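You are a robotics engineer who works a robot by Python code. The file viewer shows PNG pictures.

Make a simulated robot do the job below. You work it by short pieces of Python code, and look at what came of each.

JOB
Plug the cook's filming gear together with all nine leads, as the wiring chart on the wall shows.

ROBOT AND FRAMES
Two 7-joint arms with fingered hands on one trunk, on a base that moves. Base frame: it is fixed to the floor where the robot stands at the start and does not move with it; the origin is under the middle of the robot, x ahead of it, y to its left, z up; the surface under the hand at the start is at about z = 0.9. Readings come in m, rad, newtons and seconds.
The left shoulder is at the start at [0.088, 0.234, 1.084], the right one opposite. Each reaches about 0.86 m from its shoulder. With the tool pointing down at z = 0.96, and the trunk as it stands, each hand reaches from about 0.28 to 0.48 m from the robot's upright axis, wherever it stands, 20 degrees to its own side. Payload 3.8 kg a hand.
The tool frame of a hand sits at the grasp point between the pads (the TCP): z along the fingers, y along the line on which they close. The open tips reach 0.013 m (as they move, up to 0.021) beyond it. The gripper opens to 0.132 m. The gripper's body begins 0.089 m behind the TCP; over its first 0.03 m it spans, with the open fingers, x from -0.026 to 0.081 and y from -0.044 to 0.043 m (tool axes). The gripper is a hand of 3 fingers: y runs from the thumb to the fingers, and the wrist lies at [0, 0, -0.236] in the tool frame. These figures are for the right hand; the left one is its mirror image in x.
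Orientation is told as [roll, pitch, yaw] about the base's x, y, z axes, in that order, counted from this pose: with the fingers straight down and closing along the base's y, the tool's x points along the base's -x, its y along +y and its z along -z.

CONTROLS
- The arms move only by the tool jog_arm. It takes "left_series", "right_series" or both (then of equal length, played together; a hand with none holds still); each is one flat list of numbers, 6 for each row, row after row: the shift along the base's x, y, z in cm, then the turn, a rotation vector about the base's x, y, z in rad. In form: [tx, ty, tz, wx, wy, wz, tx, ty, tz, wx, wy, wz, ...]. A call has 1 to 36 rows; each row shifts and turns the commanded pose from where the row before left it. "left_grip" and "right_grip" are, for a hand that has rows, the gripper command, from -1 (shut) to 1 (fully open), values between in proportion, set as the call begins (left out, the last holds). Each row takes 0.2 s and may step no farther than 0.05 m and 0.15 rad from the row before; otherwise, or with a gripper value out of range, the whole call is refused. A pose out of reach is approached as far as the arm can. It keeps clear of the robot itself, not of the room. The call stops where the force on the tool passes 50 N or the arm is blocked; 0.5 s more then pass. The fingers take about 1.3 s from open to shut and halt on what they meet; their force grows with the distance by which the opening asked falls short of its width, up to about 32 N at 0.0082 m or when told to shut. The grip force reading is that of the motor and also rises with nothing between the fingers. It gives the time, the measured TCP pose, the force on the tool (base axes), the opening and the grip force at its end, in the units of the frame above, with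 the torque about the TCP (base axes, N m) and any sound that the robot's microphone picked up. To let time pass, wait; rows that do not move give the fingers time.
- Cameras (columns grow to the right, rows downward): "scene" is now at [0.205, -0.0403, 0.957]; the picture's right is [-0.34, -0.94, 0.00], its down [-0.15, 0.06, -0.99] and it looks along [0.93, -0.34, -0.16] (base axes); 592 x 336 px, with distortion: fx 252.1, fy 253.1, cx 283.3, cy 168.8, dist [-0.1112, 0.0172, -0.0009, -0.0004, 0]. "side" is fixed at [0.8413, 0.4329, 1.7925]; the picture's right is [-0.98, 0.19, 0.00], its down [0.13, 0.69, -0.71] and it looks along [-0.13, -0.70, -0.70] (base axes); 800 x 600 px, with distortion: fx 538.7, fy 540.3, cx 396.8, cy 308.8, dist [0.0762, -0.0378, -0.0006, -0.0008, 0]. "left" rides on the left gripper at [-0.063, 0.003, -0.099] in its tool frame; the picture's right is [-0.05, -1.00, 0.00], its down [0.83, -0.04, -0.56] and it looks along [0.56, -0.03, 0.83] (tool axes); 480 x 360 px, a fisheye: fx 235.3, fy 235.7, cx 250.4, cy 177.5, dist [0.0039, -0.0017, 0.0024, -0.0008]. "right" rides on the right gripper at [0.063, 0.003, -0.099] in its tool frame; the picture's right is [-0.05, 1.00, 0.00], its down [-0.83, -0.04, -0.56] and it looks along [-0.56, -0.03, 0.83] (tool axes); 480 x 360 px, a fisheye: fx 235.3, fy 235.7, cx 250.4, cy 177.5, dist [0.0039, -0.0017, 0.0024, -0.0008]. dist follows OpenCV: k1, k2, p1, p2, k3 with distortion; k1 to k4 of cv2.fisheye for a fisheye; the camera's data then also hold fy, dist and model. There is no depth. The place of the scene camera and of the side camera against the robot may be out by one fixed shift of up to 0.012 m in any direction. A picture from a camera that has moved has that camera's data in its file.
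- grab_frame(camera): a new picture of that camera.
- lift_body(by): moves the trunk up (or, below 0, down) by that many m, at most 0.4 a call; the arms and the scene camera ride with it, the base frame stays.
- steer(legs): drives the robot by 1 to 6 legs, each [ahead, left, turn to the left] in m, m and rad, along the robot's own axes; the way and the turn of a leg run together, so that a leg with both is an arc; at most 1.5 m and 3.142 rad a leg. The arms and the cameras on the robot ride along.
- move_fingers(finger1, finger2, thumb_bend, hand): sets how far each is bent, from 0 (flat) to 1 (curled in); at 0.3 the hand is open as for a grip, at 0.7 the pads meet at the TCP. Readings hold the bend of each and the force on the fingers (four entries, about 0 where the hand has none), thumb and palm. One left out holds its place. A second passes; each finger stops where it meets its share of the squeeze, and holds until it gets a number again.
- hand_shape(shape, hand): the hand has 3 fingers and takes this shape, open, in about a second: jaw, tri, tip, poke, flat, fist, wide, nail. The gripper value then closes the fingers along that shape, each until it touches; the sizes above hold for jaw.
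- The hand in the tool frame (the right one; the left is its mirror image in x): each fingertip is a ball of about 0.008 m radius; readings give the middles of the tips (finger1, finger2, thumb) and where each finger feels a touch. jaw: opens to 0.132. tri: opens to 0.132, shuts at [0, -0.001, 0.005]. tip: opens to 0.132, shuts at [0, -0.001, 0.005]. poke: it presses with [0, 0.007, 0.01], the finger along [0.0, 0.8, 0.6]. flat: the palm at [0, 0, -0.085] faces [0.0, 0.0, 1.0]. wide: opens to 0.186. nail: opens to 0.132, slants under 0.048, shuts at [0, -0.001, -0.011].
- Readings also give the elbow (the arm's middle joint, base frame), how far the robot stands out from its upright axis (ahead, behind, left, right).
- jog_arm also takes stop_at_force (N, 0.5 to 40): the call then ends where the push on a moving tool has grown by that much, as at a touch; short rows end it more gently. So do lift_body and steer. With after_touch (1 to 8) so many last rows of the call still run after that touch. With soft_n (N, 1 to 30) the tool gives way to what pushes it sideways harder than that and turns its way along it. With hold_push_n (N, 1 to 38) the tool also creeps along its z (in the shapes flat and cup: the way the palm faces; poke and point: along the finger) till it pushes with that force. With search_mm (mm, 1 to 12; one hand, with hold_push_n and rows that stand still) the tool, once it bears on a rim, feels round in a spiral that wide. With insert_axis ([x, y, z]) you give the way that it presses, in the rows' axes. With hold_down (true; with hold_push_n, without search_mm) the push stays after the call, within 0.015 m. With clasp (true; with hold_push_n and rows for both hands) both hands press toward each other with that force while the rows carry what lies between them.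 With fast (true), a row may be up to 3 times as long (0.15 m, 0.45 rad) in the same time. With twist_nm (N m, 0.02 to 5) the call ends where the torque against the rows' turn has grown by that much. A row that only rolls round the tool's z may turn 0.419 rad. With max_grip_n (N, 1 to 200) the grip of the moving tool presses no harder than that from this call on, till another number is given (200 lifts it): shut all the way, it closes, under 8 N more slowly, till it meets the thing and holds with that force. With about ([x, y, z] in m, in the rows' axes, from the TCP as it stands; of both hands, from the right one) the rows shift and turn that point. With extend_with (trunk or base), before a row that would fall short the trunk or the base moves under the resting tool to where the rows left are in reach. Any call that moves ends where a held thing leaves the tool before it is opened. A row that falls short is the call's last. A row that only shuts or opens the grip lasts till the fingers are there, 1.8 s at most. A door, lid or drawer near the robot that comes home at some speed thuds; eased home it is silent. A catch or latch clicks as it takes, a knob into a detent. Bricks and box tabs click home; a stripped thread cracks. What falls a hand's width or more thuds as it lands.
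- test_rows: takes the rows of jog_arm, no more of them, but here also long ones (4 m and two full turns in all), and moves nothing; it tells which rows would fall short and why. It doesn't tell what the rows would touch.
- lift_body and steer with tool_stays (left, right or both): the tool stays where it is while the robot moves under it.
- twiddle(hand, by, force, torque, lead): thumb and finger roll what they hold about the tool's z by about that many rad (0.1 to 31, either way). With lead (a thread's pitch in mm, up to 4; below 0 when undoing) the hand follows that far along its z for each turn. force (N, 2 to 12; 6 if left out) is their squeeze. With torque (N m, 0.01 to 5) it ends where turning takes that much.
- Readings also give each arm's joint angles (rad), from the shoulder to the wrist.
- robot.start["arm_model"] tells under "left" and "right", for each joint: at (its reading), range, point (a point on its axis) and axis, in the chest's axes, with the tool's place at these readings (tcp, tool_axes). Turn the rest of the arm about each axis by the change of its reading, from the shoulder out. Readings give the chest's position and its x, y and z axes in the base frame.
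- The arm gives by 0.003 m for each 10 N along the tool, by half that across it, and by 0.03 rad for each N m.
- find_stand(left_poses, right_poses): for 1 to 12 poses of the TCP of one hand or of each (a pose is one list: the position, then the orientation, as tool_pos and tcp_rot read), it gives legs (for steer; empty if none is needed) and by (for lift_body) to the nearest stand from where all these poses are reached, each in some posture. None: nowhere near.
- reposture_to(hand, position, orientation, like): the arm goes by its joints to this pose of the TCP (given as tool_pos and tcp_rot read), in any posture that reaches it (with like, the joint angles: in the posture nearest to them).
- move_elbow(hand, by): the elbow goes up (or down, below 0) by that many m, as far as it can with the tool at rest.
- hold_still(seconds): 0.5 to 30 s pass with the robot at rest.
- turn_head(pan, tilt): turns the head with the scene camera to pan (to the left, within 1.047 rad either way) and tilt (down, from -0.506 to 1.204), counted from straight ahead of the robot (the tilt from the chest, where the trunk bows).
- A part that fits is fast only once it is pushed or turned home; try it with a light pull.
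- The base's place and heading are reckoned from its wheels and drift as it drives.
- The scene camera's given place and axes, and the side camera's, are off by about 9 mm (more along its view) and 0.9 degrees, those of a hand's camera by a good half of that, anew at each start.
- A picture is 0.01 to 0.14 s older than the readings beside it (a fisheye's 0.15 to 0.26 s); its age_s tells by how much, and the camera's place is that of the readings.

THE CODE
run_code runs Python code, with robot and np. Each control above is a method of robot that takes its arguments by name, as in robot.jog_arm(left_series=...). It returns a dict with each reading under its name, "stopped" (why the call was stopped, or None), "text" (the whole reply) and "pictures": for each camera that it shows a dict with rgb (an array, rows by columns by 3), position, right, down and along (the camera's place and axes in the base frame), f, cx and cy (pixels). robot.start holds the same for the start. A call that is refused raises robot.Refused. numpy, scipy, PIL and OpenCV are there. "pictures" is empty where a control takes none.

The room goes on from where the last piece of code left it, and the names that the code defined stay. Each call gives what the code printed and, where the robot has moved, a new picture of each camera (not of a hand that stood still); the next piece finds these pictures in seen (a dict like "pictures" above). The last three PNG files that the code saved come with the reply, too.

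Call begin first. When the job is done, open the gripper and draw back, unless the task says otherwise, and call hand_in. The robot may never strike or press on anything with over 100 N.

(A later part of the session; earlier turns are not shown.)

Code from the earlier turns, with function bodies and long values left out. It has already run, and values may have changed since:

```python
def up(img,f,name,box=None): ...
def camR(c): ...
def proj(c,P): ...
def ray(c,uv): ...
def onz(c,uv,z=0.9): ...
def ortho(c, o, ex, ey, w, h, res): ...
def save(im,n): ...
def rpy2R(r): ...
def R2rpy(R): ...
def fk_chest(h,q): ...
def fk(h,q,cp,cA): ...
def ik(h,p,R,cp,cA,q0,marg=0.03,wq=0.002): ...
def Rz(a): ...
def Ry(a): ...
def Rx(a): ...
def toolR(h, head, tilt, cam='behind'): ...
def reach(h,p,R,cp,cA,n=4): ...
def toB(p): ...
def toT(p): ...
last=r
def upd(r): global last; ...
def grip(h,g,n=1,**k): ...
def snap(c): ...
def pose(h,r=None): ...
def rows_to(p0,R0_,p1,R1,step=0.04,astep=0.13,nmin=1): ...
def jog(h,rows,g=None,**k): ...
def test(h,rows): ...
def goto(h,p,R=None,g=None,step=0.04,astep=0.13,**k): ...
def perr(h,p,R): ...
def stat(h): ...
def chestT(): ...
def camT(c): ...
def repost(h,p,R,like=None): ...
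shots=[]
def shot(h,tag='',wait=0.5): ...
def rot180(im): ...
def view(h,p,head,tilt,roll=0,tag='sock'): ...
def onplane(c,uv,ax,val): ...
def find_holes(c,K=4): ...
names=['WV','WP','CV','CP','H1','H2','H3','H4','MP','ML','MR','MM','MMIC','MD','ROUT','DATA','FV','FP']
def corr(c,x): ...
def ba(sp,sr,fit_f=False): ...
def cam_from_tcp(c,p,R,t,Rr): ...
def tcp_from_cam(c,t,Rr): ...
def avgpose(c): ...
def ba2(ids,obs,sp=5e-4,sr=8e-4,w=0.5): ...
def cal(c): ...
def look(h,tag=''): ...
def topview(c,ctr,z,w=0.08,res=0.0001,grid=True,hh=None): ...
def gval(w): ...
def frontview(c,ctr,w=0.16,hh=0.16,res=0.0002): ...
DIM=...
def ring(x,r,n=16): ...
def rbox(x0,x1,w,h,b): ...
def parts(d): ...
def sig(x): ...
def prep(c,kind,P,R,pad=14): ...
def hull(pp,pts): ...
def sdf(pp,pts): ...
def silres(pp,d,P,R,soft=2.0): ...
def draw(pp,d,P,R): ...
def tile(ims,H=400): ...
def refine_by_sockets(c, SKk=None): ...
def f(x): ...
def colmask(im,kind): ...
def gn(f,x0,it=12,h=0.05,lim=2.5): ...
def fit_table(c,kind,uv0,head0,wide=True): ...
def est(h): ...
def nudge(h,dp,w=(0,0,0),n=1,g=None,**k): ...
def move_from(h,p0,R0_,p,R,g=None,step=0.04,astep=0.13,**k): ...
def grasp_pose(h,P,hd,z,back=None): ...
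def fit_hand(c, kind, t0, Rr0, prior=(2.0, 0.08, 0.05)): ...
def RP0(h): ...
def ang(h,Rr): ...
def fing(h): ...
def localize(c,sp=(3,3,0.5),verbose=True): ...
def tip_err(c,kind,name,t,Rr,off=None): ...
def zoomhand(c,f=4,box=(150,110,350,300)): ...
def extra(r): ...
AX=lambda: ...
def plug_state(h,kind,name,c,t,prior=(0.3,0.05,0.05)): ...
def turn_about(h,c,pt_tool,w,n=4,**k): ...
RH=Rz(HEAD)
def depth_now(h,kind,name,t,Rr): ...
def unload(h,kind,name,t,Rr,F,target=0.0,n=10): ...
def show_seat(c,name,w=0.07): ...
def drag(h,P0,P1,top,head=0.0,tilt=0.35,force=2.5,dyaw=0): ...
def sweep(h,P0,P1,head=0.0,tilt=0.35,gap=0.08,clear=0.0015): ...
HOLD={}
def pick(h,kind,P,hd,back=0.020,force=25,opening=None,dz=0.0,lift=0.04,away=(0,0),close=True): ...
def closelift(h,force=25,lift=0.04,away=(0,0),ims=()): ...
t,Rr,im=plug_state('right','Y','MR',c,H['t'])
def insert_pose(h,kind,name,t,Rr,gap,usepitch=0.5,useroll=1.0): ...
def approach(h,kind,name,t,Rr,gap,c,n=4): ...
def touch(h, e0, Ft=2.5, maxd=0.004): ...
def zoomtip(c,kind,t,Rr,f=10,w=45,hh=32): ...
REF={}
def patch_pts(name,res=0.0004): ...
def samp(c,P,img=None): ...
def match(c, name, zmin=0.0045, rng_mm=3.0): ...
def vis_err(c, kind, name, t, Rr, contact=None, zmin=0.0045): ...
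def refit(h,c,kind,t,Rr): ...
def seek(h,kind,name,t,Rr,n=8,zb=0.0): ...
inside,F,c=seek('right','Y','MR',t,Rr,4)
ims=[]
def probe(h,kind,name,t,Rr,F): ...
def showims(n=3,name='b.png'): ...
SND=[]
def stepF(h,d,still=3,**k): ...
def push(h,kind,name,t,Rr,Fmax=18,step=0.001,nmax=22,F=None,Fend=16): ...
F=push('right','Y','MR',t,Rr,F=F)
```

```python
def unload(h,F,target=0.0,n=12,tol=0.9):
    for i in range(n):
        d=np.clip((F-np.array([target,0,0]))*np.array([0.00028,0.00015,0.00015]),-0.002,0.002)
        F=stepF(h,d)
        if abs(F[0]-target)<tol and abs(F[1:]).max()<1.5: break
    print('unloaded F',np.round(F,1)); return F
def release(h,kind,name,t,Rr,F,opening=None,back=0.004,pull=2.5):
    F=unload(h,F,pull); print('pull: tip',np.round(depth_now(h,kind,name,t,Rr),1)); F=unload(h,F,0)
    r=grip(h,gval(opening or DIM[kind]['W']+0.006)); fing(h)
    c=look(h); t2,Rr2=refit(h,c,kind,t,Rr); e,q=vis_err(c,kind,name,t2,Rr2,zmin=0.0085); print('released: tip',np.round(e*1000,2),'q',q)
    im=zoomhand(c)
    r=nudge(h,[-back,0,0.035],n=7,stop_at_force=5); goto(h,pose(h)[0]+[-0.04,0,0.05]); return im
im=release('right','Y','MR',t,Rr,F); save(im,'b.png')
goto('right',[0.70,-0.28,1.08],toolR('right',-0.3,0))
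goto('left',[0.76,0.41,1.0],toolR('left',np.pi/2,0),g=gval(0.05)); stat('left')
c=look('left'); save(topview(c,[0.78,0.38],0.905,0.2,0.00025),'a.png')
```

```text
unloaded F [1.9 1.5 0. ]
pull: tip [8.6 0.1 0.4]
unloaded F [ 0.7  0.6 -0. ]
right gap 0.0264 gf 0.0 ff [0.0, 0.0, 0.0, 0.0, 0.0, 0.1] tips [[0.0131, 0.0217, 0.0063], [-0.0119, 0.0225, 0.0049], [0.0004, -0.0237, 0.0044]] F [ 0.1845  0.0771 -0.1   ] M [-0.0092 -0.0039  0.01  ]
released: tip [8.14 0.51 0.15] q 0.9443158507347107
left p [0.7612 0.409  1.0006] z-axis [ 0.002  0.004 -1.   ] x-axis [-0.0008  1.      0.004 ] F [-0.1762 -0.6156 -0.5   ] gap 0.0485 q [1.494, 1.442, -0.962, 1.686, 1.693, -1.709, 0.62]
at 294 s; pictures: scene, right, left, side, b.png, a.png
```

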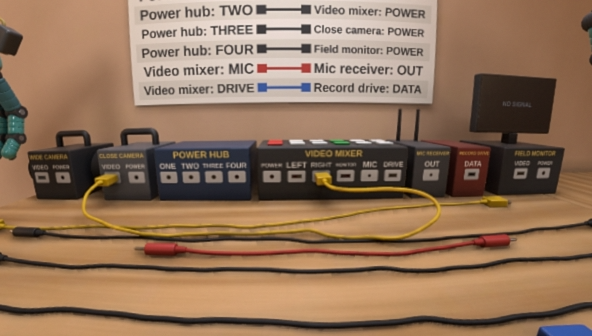

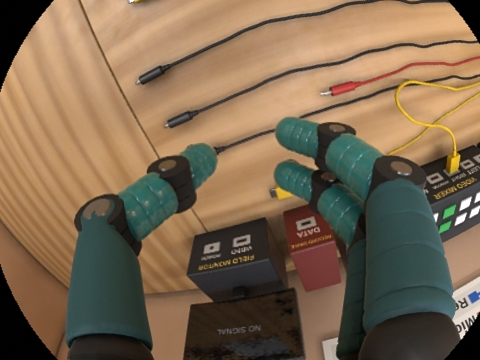

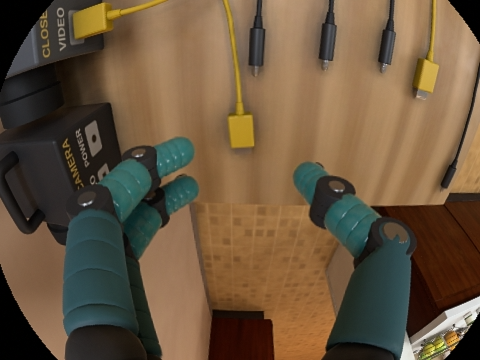

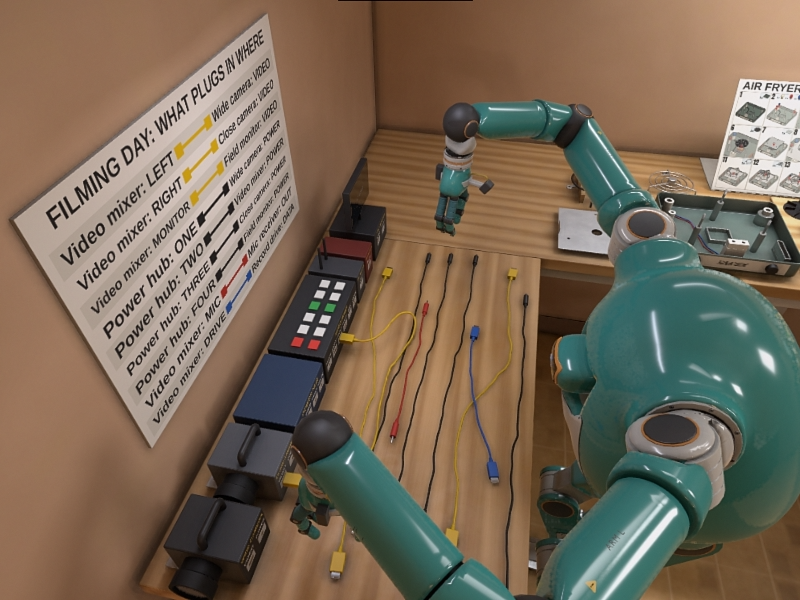

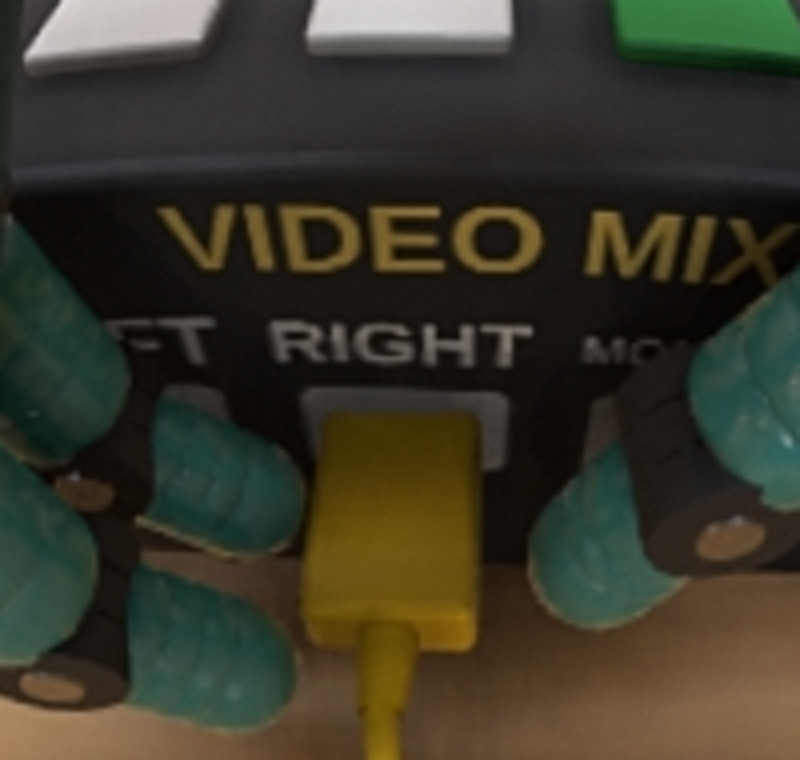

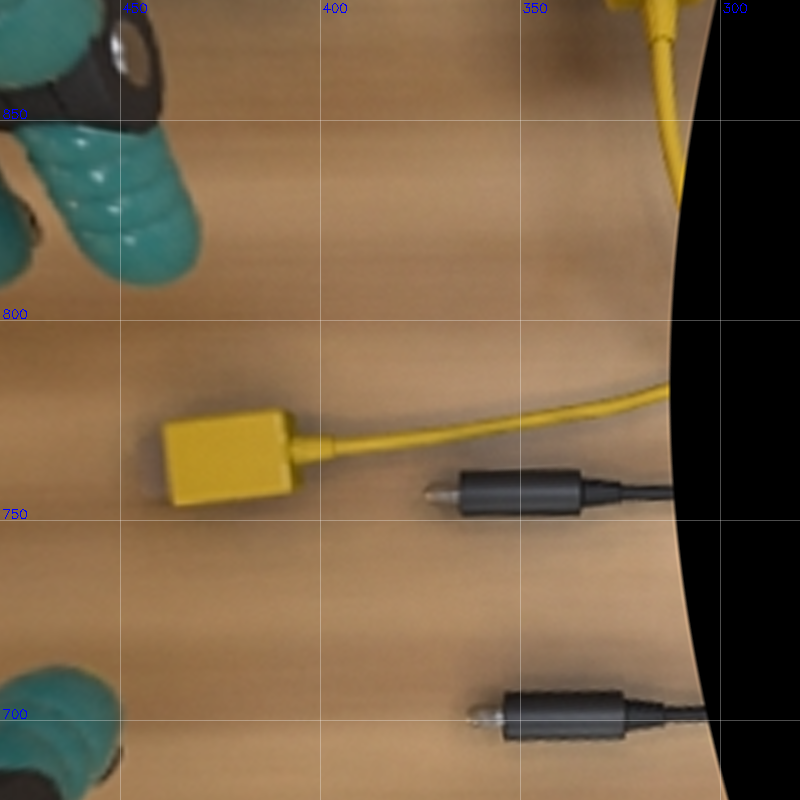

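```python
goto('left',[0.80,0.16,1.08],toolR('left',0,0),g=1.0); c=look('left')
save(topview(c,[0.75,0.12],0.903,0.8,0.0005,hh=0.36),'a.png')
```

```text
at 297 s; pictures: scene, left, side, a.png
```

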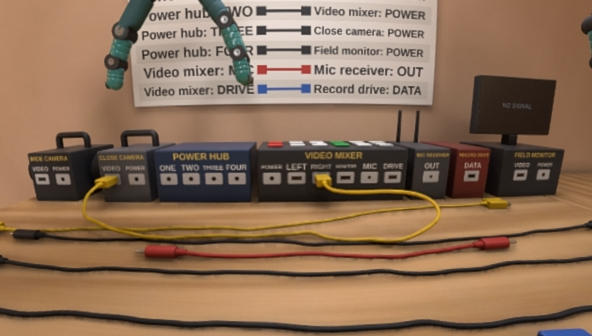

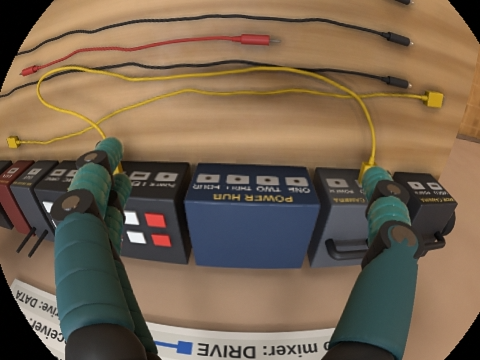

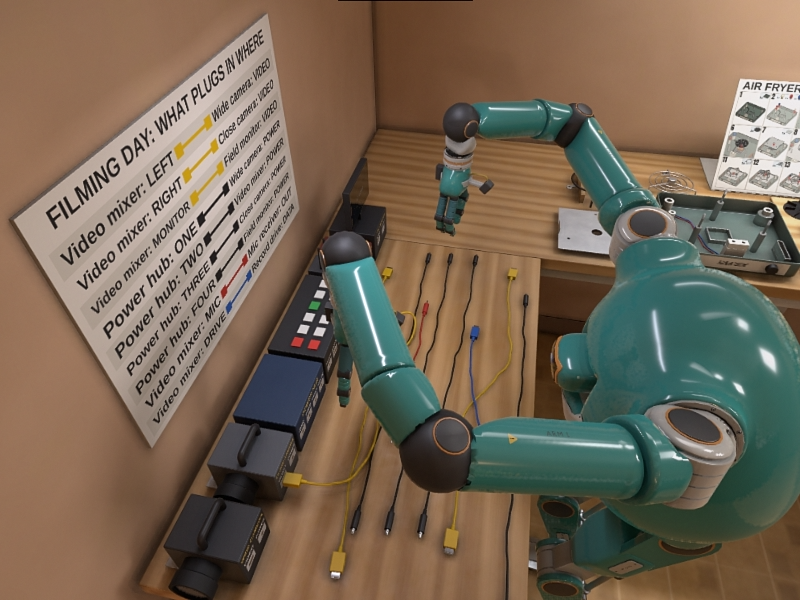

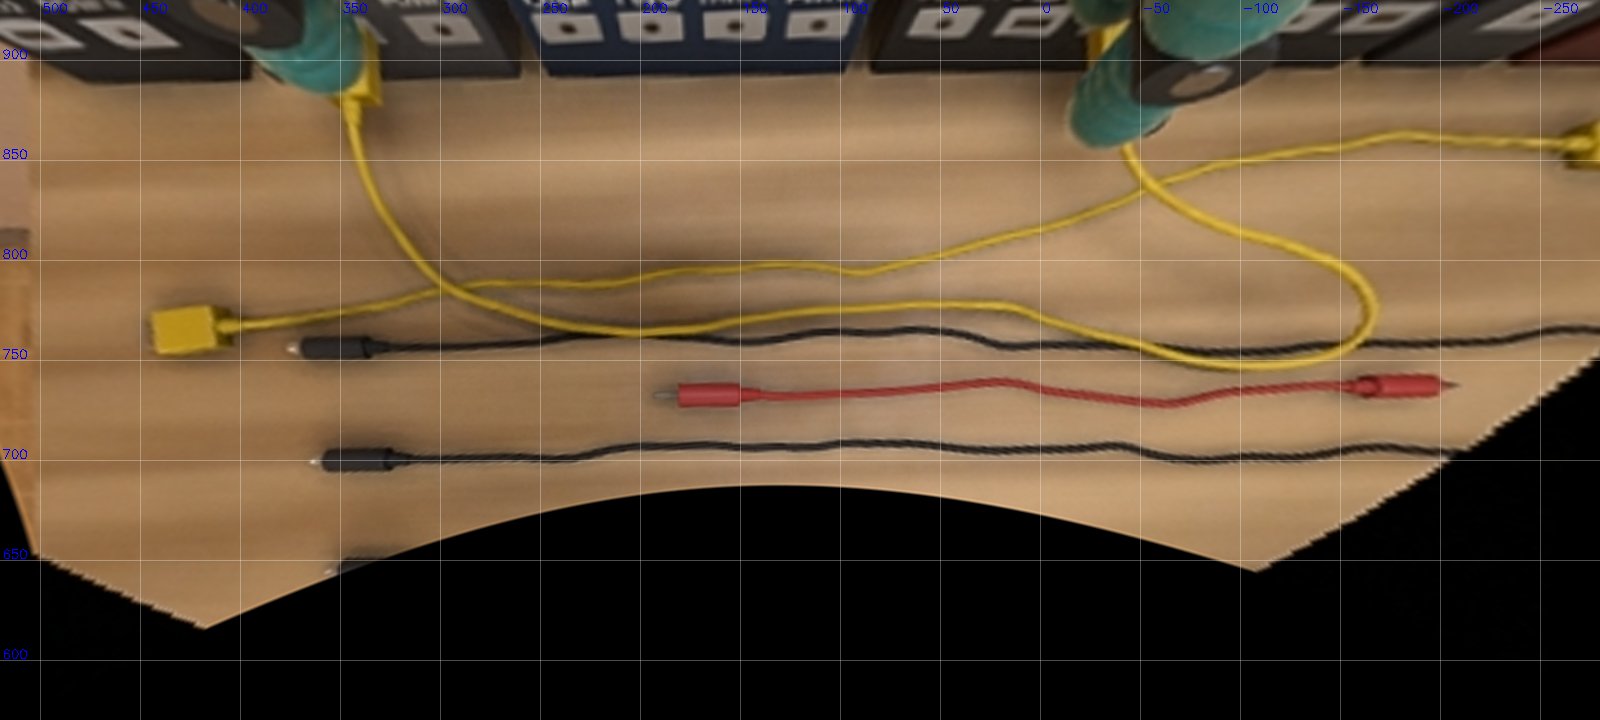

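```python
def base(du,dv):
    r=upd(robot.steer(legs=[[du,dv,0]])); b=toT(list(r['robot x, y, heading'][:2])+[0]); print('base',r['stopped'],b,r['robot x, y, heading'][2]); return b
goto('left',[0.76,0.29,1.02],toolR('left',np.pi/2,0),g=gval(0.05))
base(0,0.12)
goto('left',[0.765,0.41,0.99],toolR('left',np.pi/2,0)); c=look('left')
P,hd,im=fit_table(c,'Y',[0.764,0.437],np.pi/2+0.1); print(P,hd)
pick('left','Y',P,hd,back=0.021,force=25,lift=0.02)
```

```text
base None [0.2712 0.1731 0.    ] -0.395
[0.7633 0.4367 0.906 ] 1.6906001233704238
pre err [-0.2484 -0.3934 -4.3989]
pre err [-1.147   0.5954 -0.4003]
pre err [ 0.4435  1.2516 -0.489 ]
STOPPED: stopped in row 8 (left hand): the force on the tool changed by as much as was asked; the commanded pose now lies on the row's line, as far along as the tool got
down at [0.7656 0.4167 0.9141] t0 [20.2173  0.7295  8.1912] yaw [0.0032 0.0053 0.0075]
left gap 0.0307 gf 0.1 ff [0.1, 0.3, 0.0, 0.0, 0.1, 0.0] tips [[-0.012, 0.0228, 0.0048], [0.0124, 0.0234, 0.005], [-0.0003, -0.0239, 0.0047]] F [ 1.1389 -0.3909  1.2   ] M [0.0054 0.0131 0.01  ]
left gap 0.0154 gf 17.8 ff [6.4, 7.9, 0.0, 0.0, 15.1, 0.1] tips [[-0.0118, 0.0159, 0.0046], [0.0118, 0.0153, 0.0047], [0.0001, -0.0161, 0.0035]] F [ 0.2314 -0.5536  0.5   ] M [-0.0077  0.0185  0.01  ]
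left gap 0.0163 gf 17.5 ff [6.8, 9.7, 0.0, 0.1, 16.9, 0.0] tips [[-0.0118, 0.0159, 0.0046], [0.0118, 0.0153, 0.0047], [0.0001, -0.0161, 0.0035]] F [ 1.0232 -0.1141 -0.4   ] M [ 0.0131 -0.0054  0.01  ]
inhand [20.8166 -0.9958  8.3512] [0.0105 0.0068 0.0887]
at 316 s; pictures: scene, right, left, side, a.png
```

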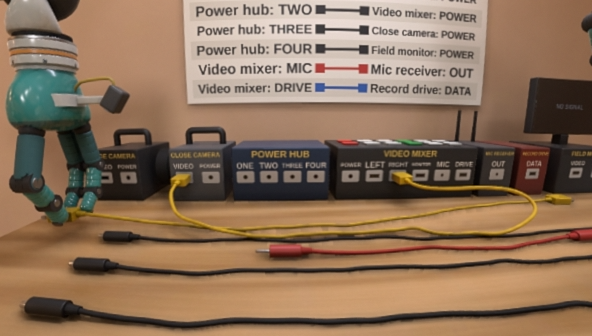

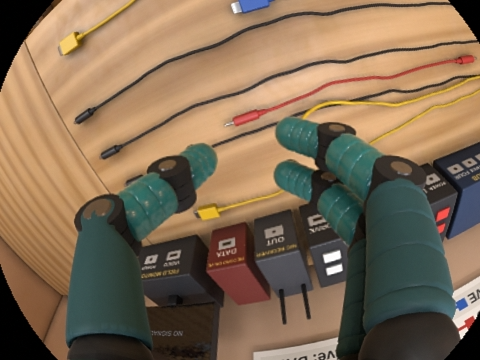

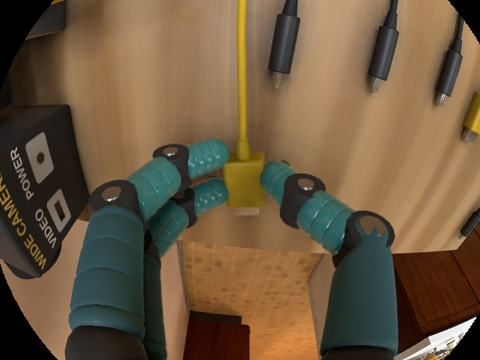

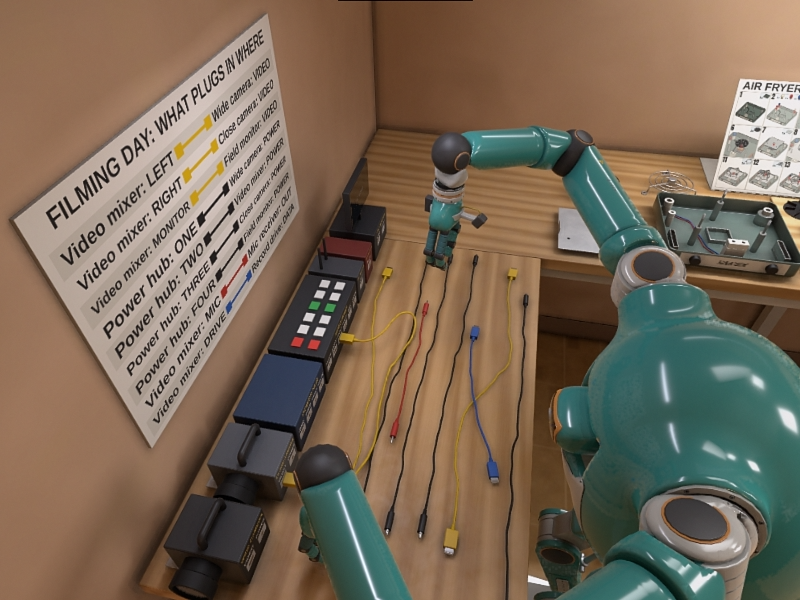

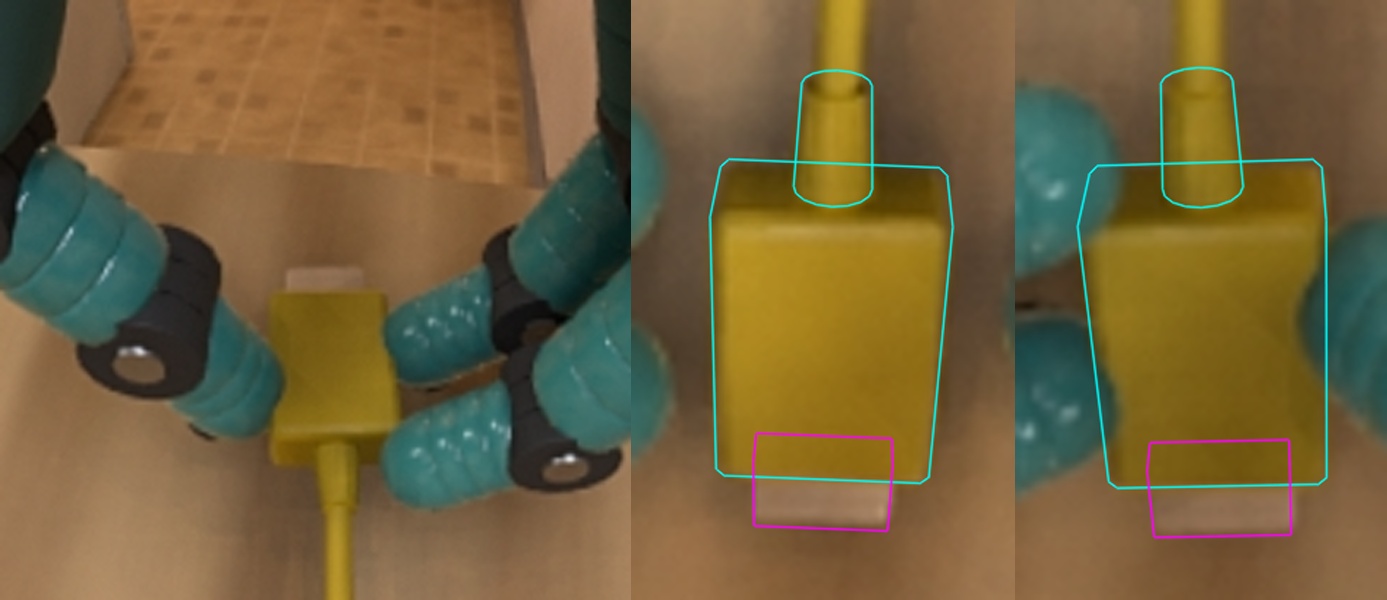

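```python
c=cal(shots[-1]); print(onz(c,[[325,256],[310,292],[322,345],[240,318],[195,300]],0.0))
print(onz(c,[[250,247]],0.9))
R=toolR('left',np.pi/2-0.08,0)
goto('left',[0.80,0.50,0.94],R,step=0.012,stop_at_force=5); goto('left',[0.80,0.62,0.94],R,step=0.015,stop_at_force=5); fing('left')
```

```text
[[ 0.0075  1.6434  0.    ]
 [-0.0713  2.1996  0.    ]
 [-1.0248  4.1469  0.    ]
 [ 0.4906  2.8898  0.    ]
 [ 0.9769  2.5375  0.    ]]
[[0.7494 0.5077 0.9   ]]
left gap 0.0165 gf 18.3 ff [7.4, 8.8, 0.1, 0.0, 16.5, 0.0] tips [[-0.0118, 0.0159, 0.0046], [0.0118, 0.0153, 0.0047], [0.0001, -0.0161, 0.0035]] F [-0.3002  0.1996 -0.1   ] M [-0.0131  0.0054  0.01  ]
at 325 s; pictures: scene, left, side
```

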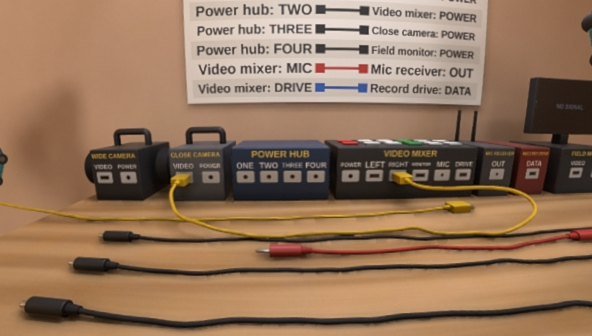

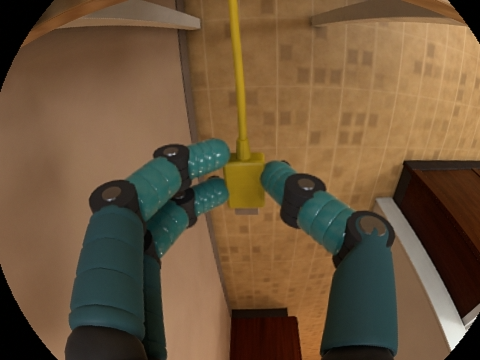

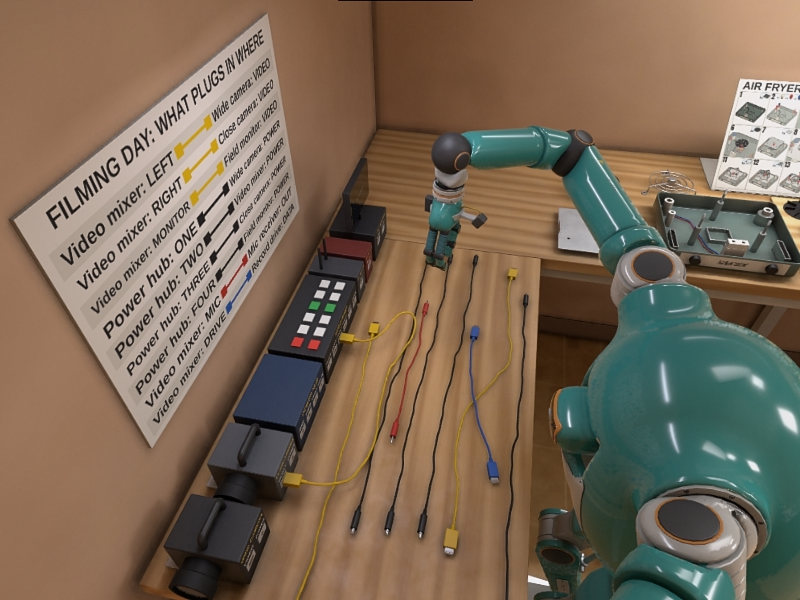

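```python
p=[0.79,0.785,0.94]; print(test('left',rows_to(*pose('left'),p,R))['text'])
goto('left',p,R,step=0.012,stop_at_force=4); fing('left'); stat('left')
```

```text
every row is in reach
left fingertips at the last pose, as now bent (base frame): [[1.038, 0.399, 0.935], [1.049, 0.421, 0.935], [1.016, 0.425, 0.936]]
left gap 0.0165 gf 17.2 ff [7.4, 8.6, 0.0, 0.1, 16.4, 0.1] tips [[-0.0116, 0.0165, 0.0042], [0.0118, 0.0153, 0.0047], [0.0001, -0.0161, 0.0035]] F [-0.1376 -0.7079  0.9   ] M [ 0.0523 -0.0215 -0.01  ]
left p [0.7892 0.7831 0.9406] z-axis [ 0.0022  0.0018 -1.    ] x-axis [0.0851 0.9964 0.002 ] F [-0.1376 -0.7079  0.9   ] gap 0.0165 q [1.496, 1.426, -1.267, 0.81, 1.751, -1.529, -0.356]
at 332 s; pictures: scene, left, side
```

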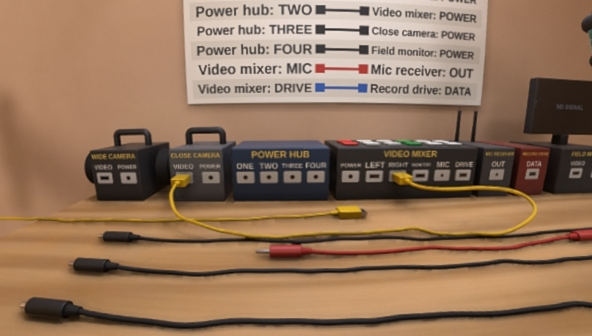

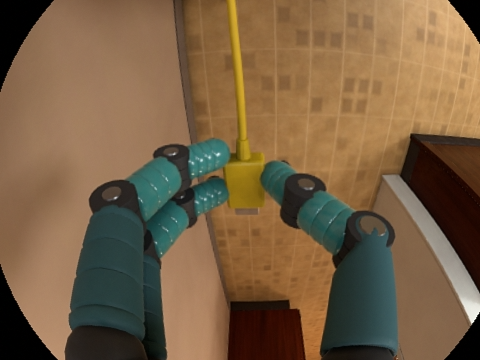

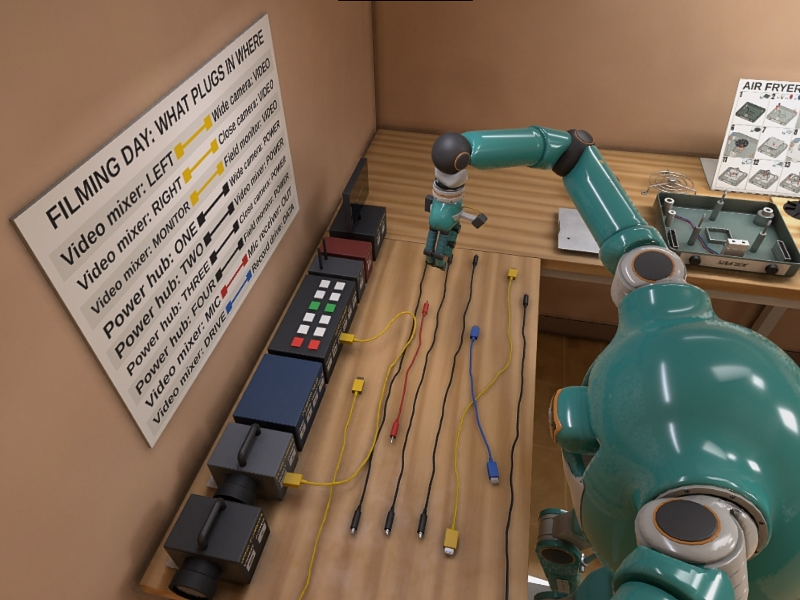

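```python
H=HOLD['left']; c=look('left'); t,Rr,im=fit_hand(c,'Y',H['t'],RP0('left'),prior=(0.3,0.04,0.05)); print(t,ang('left',Rr))
p,R=insert_pose('left','Y','WV',t,Rr,0.025); print(p)
goto('left',[0.80,0.68,1.02],toolR('left',1.0,0),step=0.025,astep=0.1)
goto('left',[0.815,0.55,1.03],toolR('left',0.3,0),step=0.025,astep=0.1)
goto('left',[0.82,p[1],1.0],R,step=0.025,astep=0.1)
goto('left',p,R,step=0.02); c=look('left'); fing('left'); stat('left')
off=localize(c)
t,Rr,im=plug_state('left','Y','WV',c,t); print(vis_err(c,'Y','WV',t,Rr))
save(tile([zoomhand(c),im],600),'a.png')
```

```text
[ 0.021  -0.0012  0.0083] [ 0.0017 -0.0063  0.0928]
[0.8331 0.4576 0.9483]
left gap 0.0165 gf 17.8 ff [7.3, 8.3, 0.1, 0.0, 15.2, 0.0] tips [[-0.0115, 0.0148, 0.0038], [0.0118, 0.0153, 0.0047], [0.0001, -0.0161, 0.0035]] F [ 0.3237 -0.515  -0.3   ] M [ 0.0077 -0.0185  0.03  ]
left p [0.8317 0.459  0.9488] z-axis [ 0.0017 -0.0032 -1.    ] x-axis [ 0.9963 -0.0855  0.002 ] F [ 0.3237 -0.515  -0.3   ] gap 0.0165 q [1.639, 1.155, -1.215, 1.429, 1.646, -1.574, -1.018]
seen ['CP', 'WV'] off [-1.1354 -0.8335 -0.461 ] rot [-0.3317  0.1762  4.1755] res 0.07122579353693936
inhand [20.6488 -1.3416  7.5515] [ 0.006  -0.038   0.1096] tip err [-25.4098   1.9404   0.8681] plug rpy [ 0.0032 -0.0393  0.0142] F [-0.0869 -0.0255 -0.02  ]
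(array([-0.0272,  0.0021,  0.0009]), np.float64(0.969204306602478))
at 340 s; pictures: scene, left, side, a.png
```

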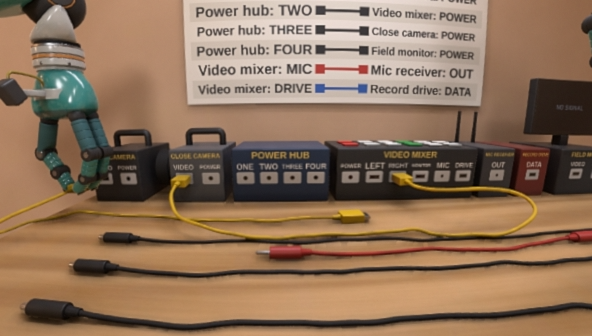

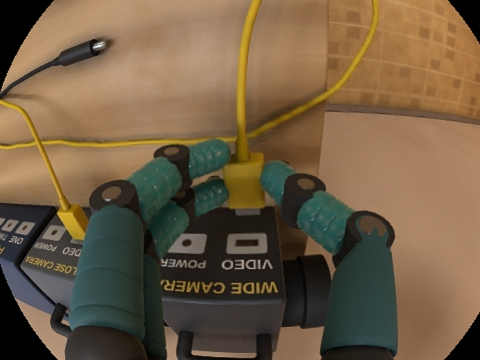

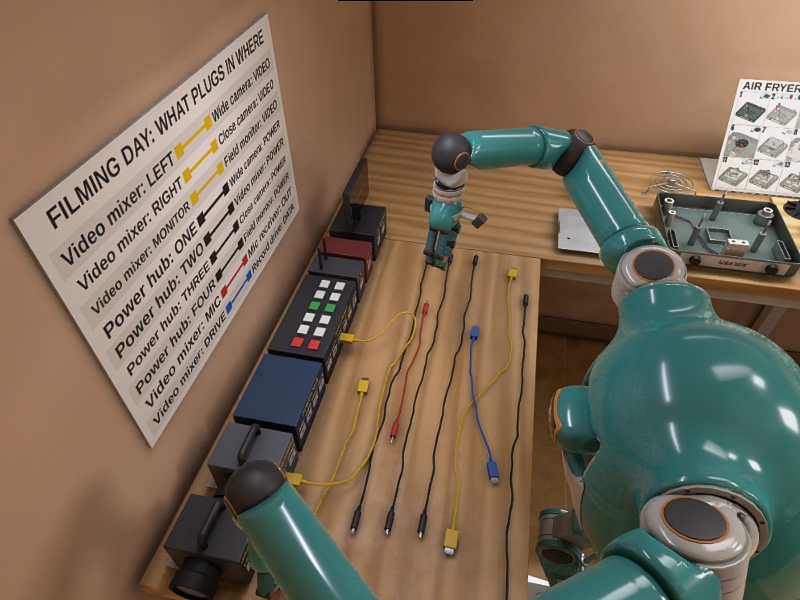

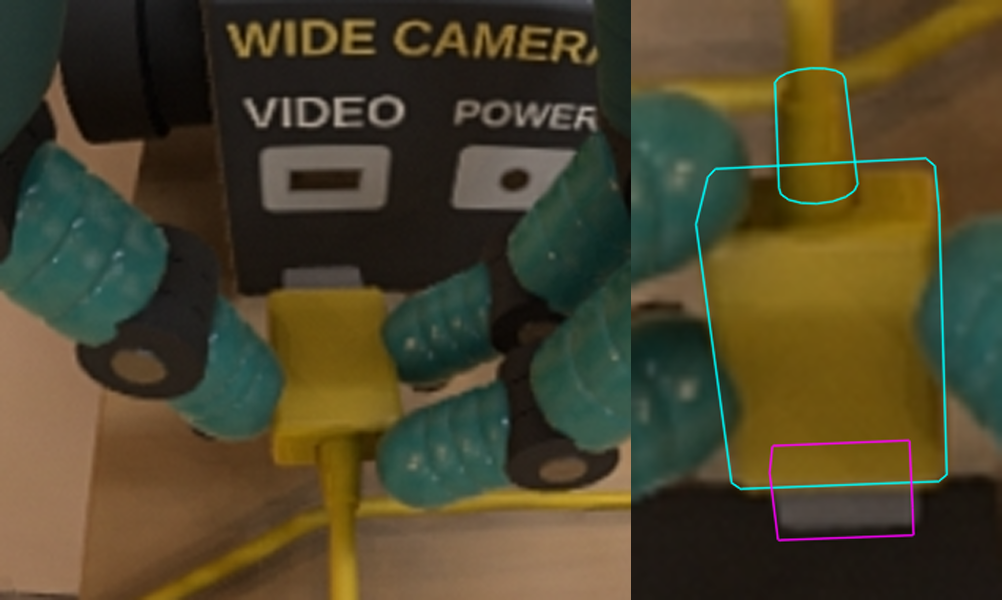

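```python
for nm in names:
    P_,V,Z=patch_pts(nm); g=REF[nm][...,2]; hw=0.0095 if nm in('WV','CV','ML','MR','MM','FV','MD','DATA') else 0.0055
    m=(abs(V)<hw)&(abs(Z)<0.005); ringm=(abs(V)<0.0115)&(abs(Z)<0.007)&~m
    w=np.clip((np.median(g[ringm])-g)/(np.median(g[ringm])-g[m].min()),0,1); w=np.clip((w-0.15)/0.7,0,1)*m
    print(nm,'centre %.2f %.2f'%((w*V).sum()/w.sum()*1000,(w*Z).sum()/w.sum()*1000),'area %.1f'%(w.sum()*0.16),end=' | ')
print()
def servo(h,kind,name,t,Rr,gap,c,n=4,vb=0.0,zb=0.0):
    for i in range(n):
        e,q=vis_err(c,kind,name,t,Rr); print('servo err',np.round(e*1000,2),'q %.2f'%q)
        if q<0.7: print('BAD MATCH'); return c,None
        d=np.array([-gap,vb,zb])-e
        if i>0 and abs(d[1:]).max()<0.0004 and abs(d[0])<0.0012: break
        if i==n-1: break
        _,R=insert_pose(h,kind,name,t,Rr,gap); tip=t+Rr[:,0]*DIM[kind]['tl']
        if i>1: R=c['R']; d[1:]*=0.7
        p=c['tcp']+c['R']@tip+RH@d-R@tip
        move_from(h,c['tcp'],c['R'],p,R,step=0.005); c=look(h)
    return c,e
t=np.array([0.021,-0.0012,0.0083]); Rr=RP0('left')@Rz(0.105)
OFF=np.array([off[0],off[1],0])
c,e=servo('left','Y','WV',t,Rr,0.008,c,2)
t2,Rr2,im=plug_state('left','Y','WV',c,t,prior=(0.1,0.02,0.05))
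save(tile([zoomhand(c),im],600),'a.png')
```

```text
WV centre 0.27 -0.23 area 85.1 | WP centre -0.08 -0.33 area 33.6 | CV centre -0.15 -0.38 area 85.8 | CP centre 0.06 -0.31 area 32.8 | H1 centre -0.23 -0.29 area 32.5 | H2 centre 0.13 -0.17 area 32.9 | H3 centre 0.03 -0.01 area 32.9 | H4 centre 0.05 -0.44 area 32.6 | MP centre -0.16 -0.35 area 33.5 | ML centre 0.20 -0.38 area 86.8 | MR centre -0.03 -0.26 area 85.3 | MM centre -0.14 -0.22 area 85.2 | MMIC centre -0.01 -0.17 area 15.4 | MD centre 0.11 -0.47 area 73.3 | ROUT centre -0.06 -0.17 area 14.8 | DATA centre -0.01 -0.40 area 73.6 | FV centre 0.23 -0.21 area 85.3 | FP centre 0.03 -0.09 area 32.5 | 
servo err [-26.87   1.84  -0.22] q 0.97
servo err [-10.05  -0.69   2.15] q 0.96
inhand [21.1684 -1.3958  8.259 ] [-0.001  -0.0022  0.1093] tip err [-9.5758 -1.7611  2.2129] plug rpy [-0.0054 -0.0022  0.0052] F [-0.0599 -0.0901 -0.23  ]
at 341 s; pictures: scene, left, side, a.png
```

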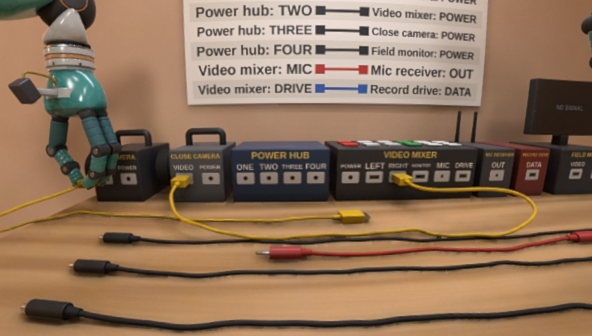

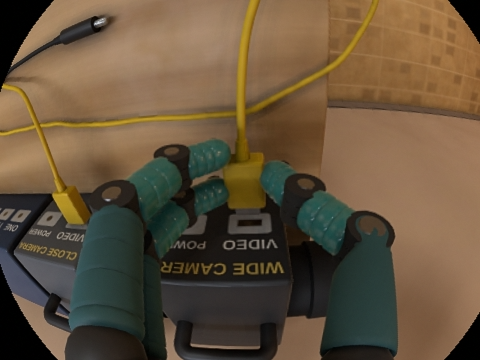

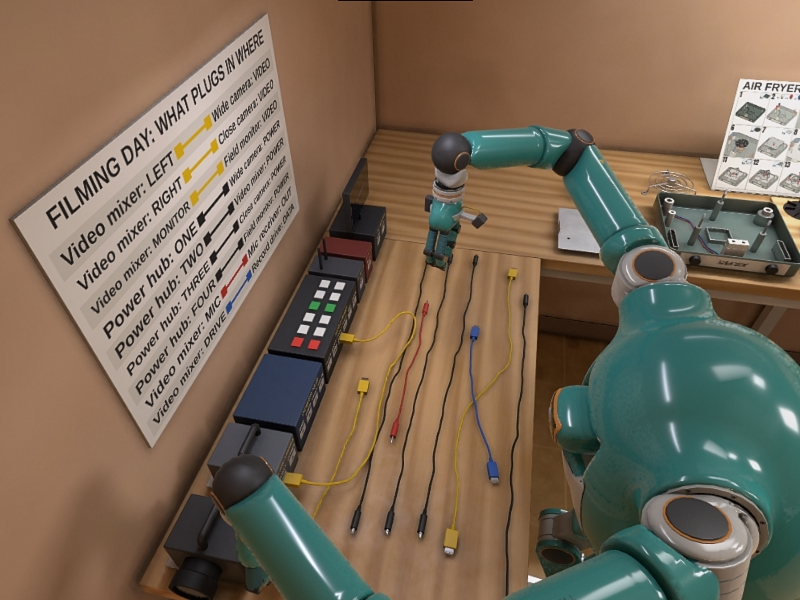

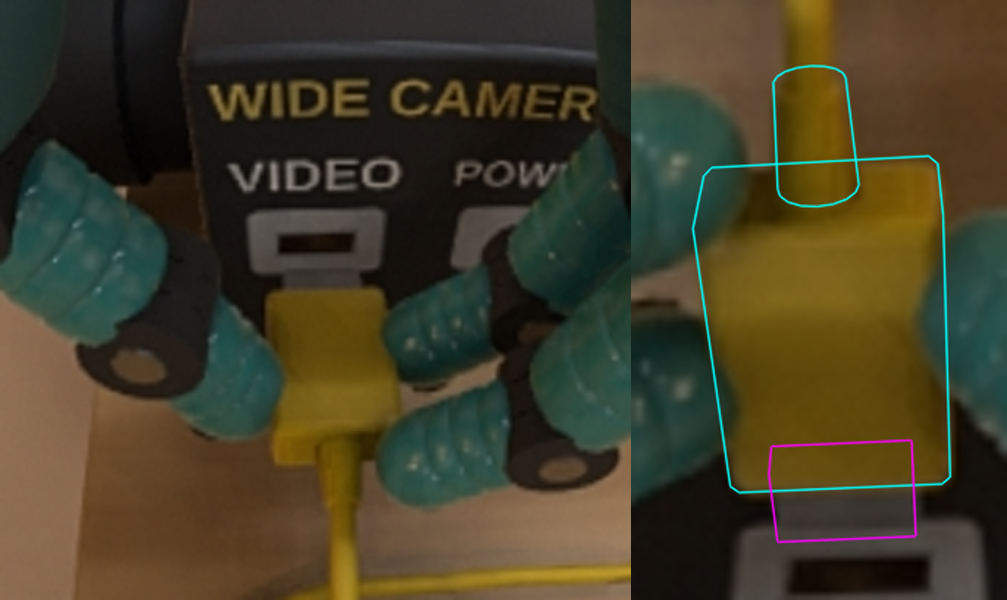

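```python
def enter(h,kind,name,t,Rr,vb=0.0,zb=0.0,nmax=22,Fin=7.0,din=0.0022,zmin=0.0045):
    F=stepF(h,[0,0,0]); F0=F.copy() if abs(F[0])<1 else np.zeros(3); tries=0; zs=[]
    for i in range(nmax):
        c=look(h); t2,Rr2=refit(h,c,kind,t,Rr)
        e0,q=vis_err(c,kind,name,t2,Rr2,zmin=zmin); e,_=vis_err(c,kind,name,t2,Rr2,0.0002,zmin=zmin); fx=F0[0]-F[0]
        print('F',np.round(F,1),'free',np.round(e0*1000,1),'zc %.1f'%(e[2]*1000),'q %.2f'%q,'slip',np.round((t2-t)[:2]*1000,1),'yaw %.2f'%ang(h,Rr2)[2])
        if fx>1 or e0[0]>-0.001: ims.append(zoomtip(c,kind,t,Rr,5))
        if q<0.7: print('BAD MATCH'); return False,F
        if e0[0]>din and fx<Fin+2: return True,F
        dv=vb-e0[1]; dz=zb-e0[2]
        if fx<1.2 and e0[0]<0.0005:
            adv=float(np.clip(-e0[0]*0.6+0.0004,0.0007,0.004))
            if e0[0]>-0.003 and max(abs(dv),abs(dz)*0.7)>0.0007: adv=0.0001
            F=stepF(h,[adv,dv*0.8,dz*0.7])
        elif fx>Fin or (abs(dv)>0.0008 and e0[0]<0.001):
            if fx>Fin: tries+=1; dz=0.6*(zb-e[2])+0.4*dz+[0,0.0005,-0.0009,0.0012][tries%4]
            else: dz=0.5*(zb-e[2])+0.5*dz
            b=fx*0.0003+0.0003; stepF(h,[-b,0,0],still=0); stepF(h,[0,dv,dz],still=1); F=stepF(h,[0.0008,0,0])
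        else:
            F=stepF(h,[0.0009,np.clip(dv*0.4,-3e-4,3e-4),0])
    return False,F
t,Rr=t2,Rr2
ok,F=enter('left','Y','WV',t,Rr); print(ok); ims[:]=ims[-8:]; showims(4)
```

```text
F [-0.   0.1 -0.1] free [-10.1  -0.5   2.2] zc -7.1 q 0.96 slip [-0.   0.1] yaw 0.11
F [ 0.1  0.4 -0. ] free [-6.5  0.5  1.6] zc -4.6 q 0.96 slip [0.1 0.1] yaw 0.11
F [-0.2  0.3 -0.4] free [-2.4 -0.4  0.1] zc -2.3 q 0.94 slip [-0.1  0.1] yaw 0.11
F [-0.1  0.2  0.3] free [-0.2  1.   0.2] zc -0.3 q 0.93 slip [-0.  -0.1] yaw 0.12
F [-0.4  0.2  0.2] free [ 0.  -0.  -0.1] zc -0.2 q 0.93 slip [0.6 0.3] yaw 0.16
F [-0.4  0.2 -0.4] free [ 0.  -0.1 -0.1] zc -0.2 q 0.93 slip [0.6 0.3] yaw 0.16
F [-1.7  0.  -0.6] free [ 0.6 -0.1 -0.3] zc 0.2 q 0.93 slip [0.6 0.3] yaw 0.16
F [-3.  -0.1 -0.5] free [ 1.1 -0.1  0. ] zc 0.9 q 0.93 slip [0.7 0.7] yaw 0.15
F [-5.2  0.3  0.3] free [ 1.2 -0.2 -0. ] zc 1.0 q 0.93 slip [0.7 0.7] yaw 0.15
F [-7.8  1.4  0.8] free [ 2.1 -0.3 -0.9] zc 1.0 q 0.93 slip [0.5 0.6] yaw 0.16
F [-3.   0.7 -0.1] free [ 1.4 -0.2 -0.2] zc 1.0 q 0.92 slip [0.8 0.7] yaw 0.15
F [-7.2  1.9  0.7] free [ 1.6 -0.2 -0.5] zc 0.8 q 0.93 slip [0.6 0.4] yaw 0.16
F [-0.9  0.3  0.4] free [ 2.3 -0.4 -1.8] zc 0.2 q 0.93 slip [0.9 0.7] yaw 0.15
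True
at 364 s; pictures: scene, left, side, b.png
```

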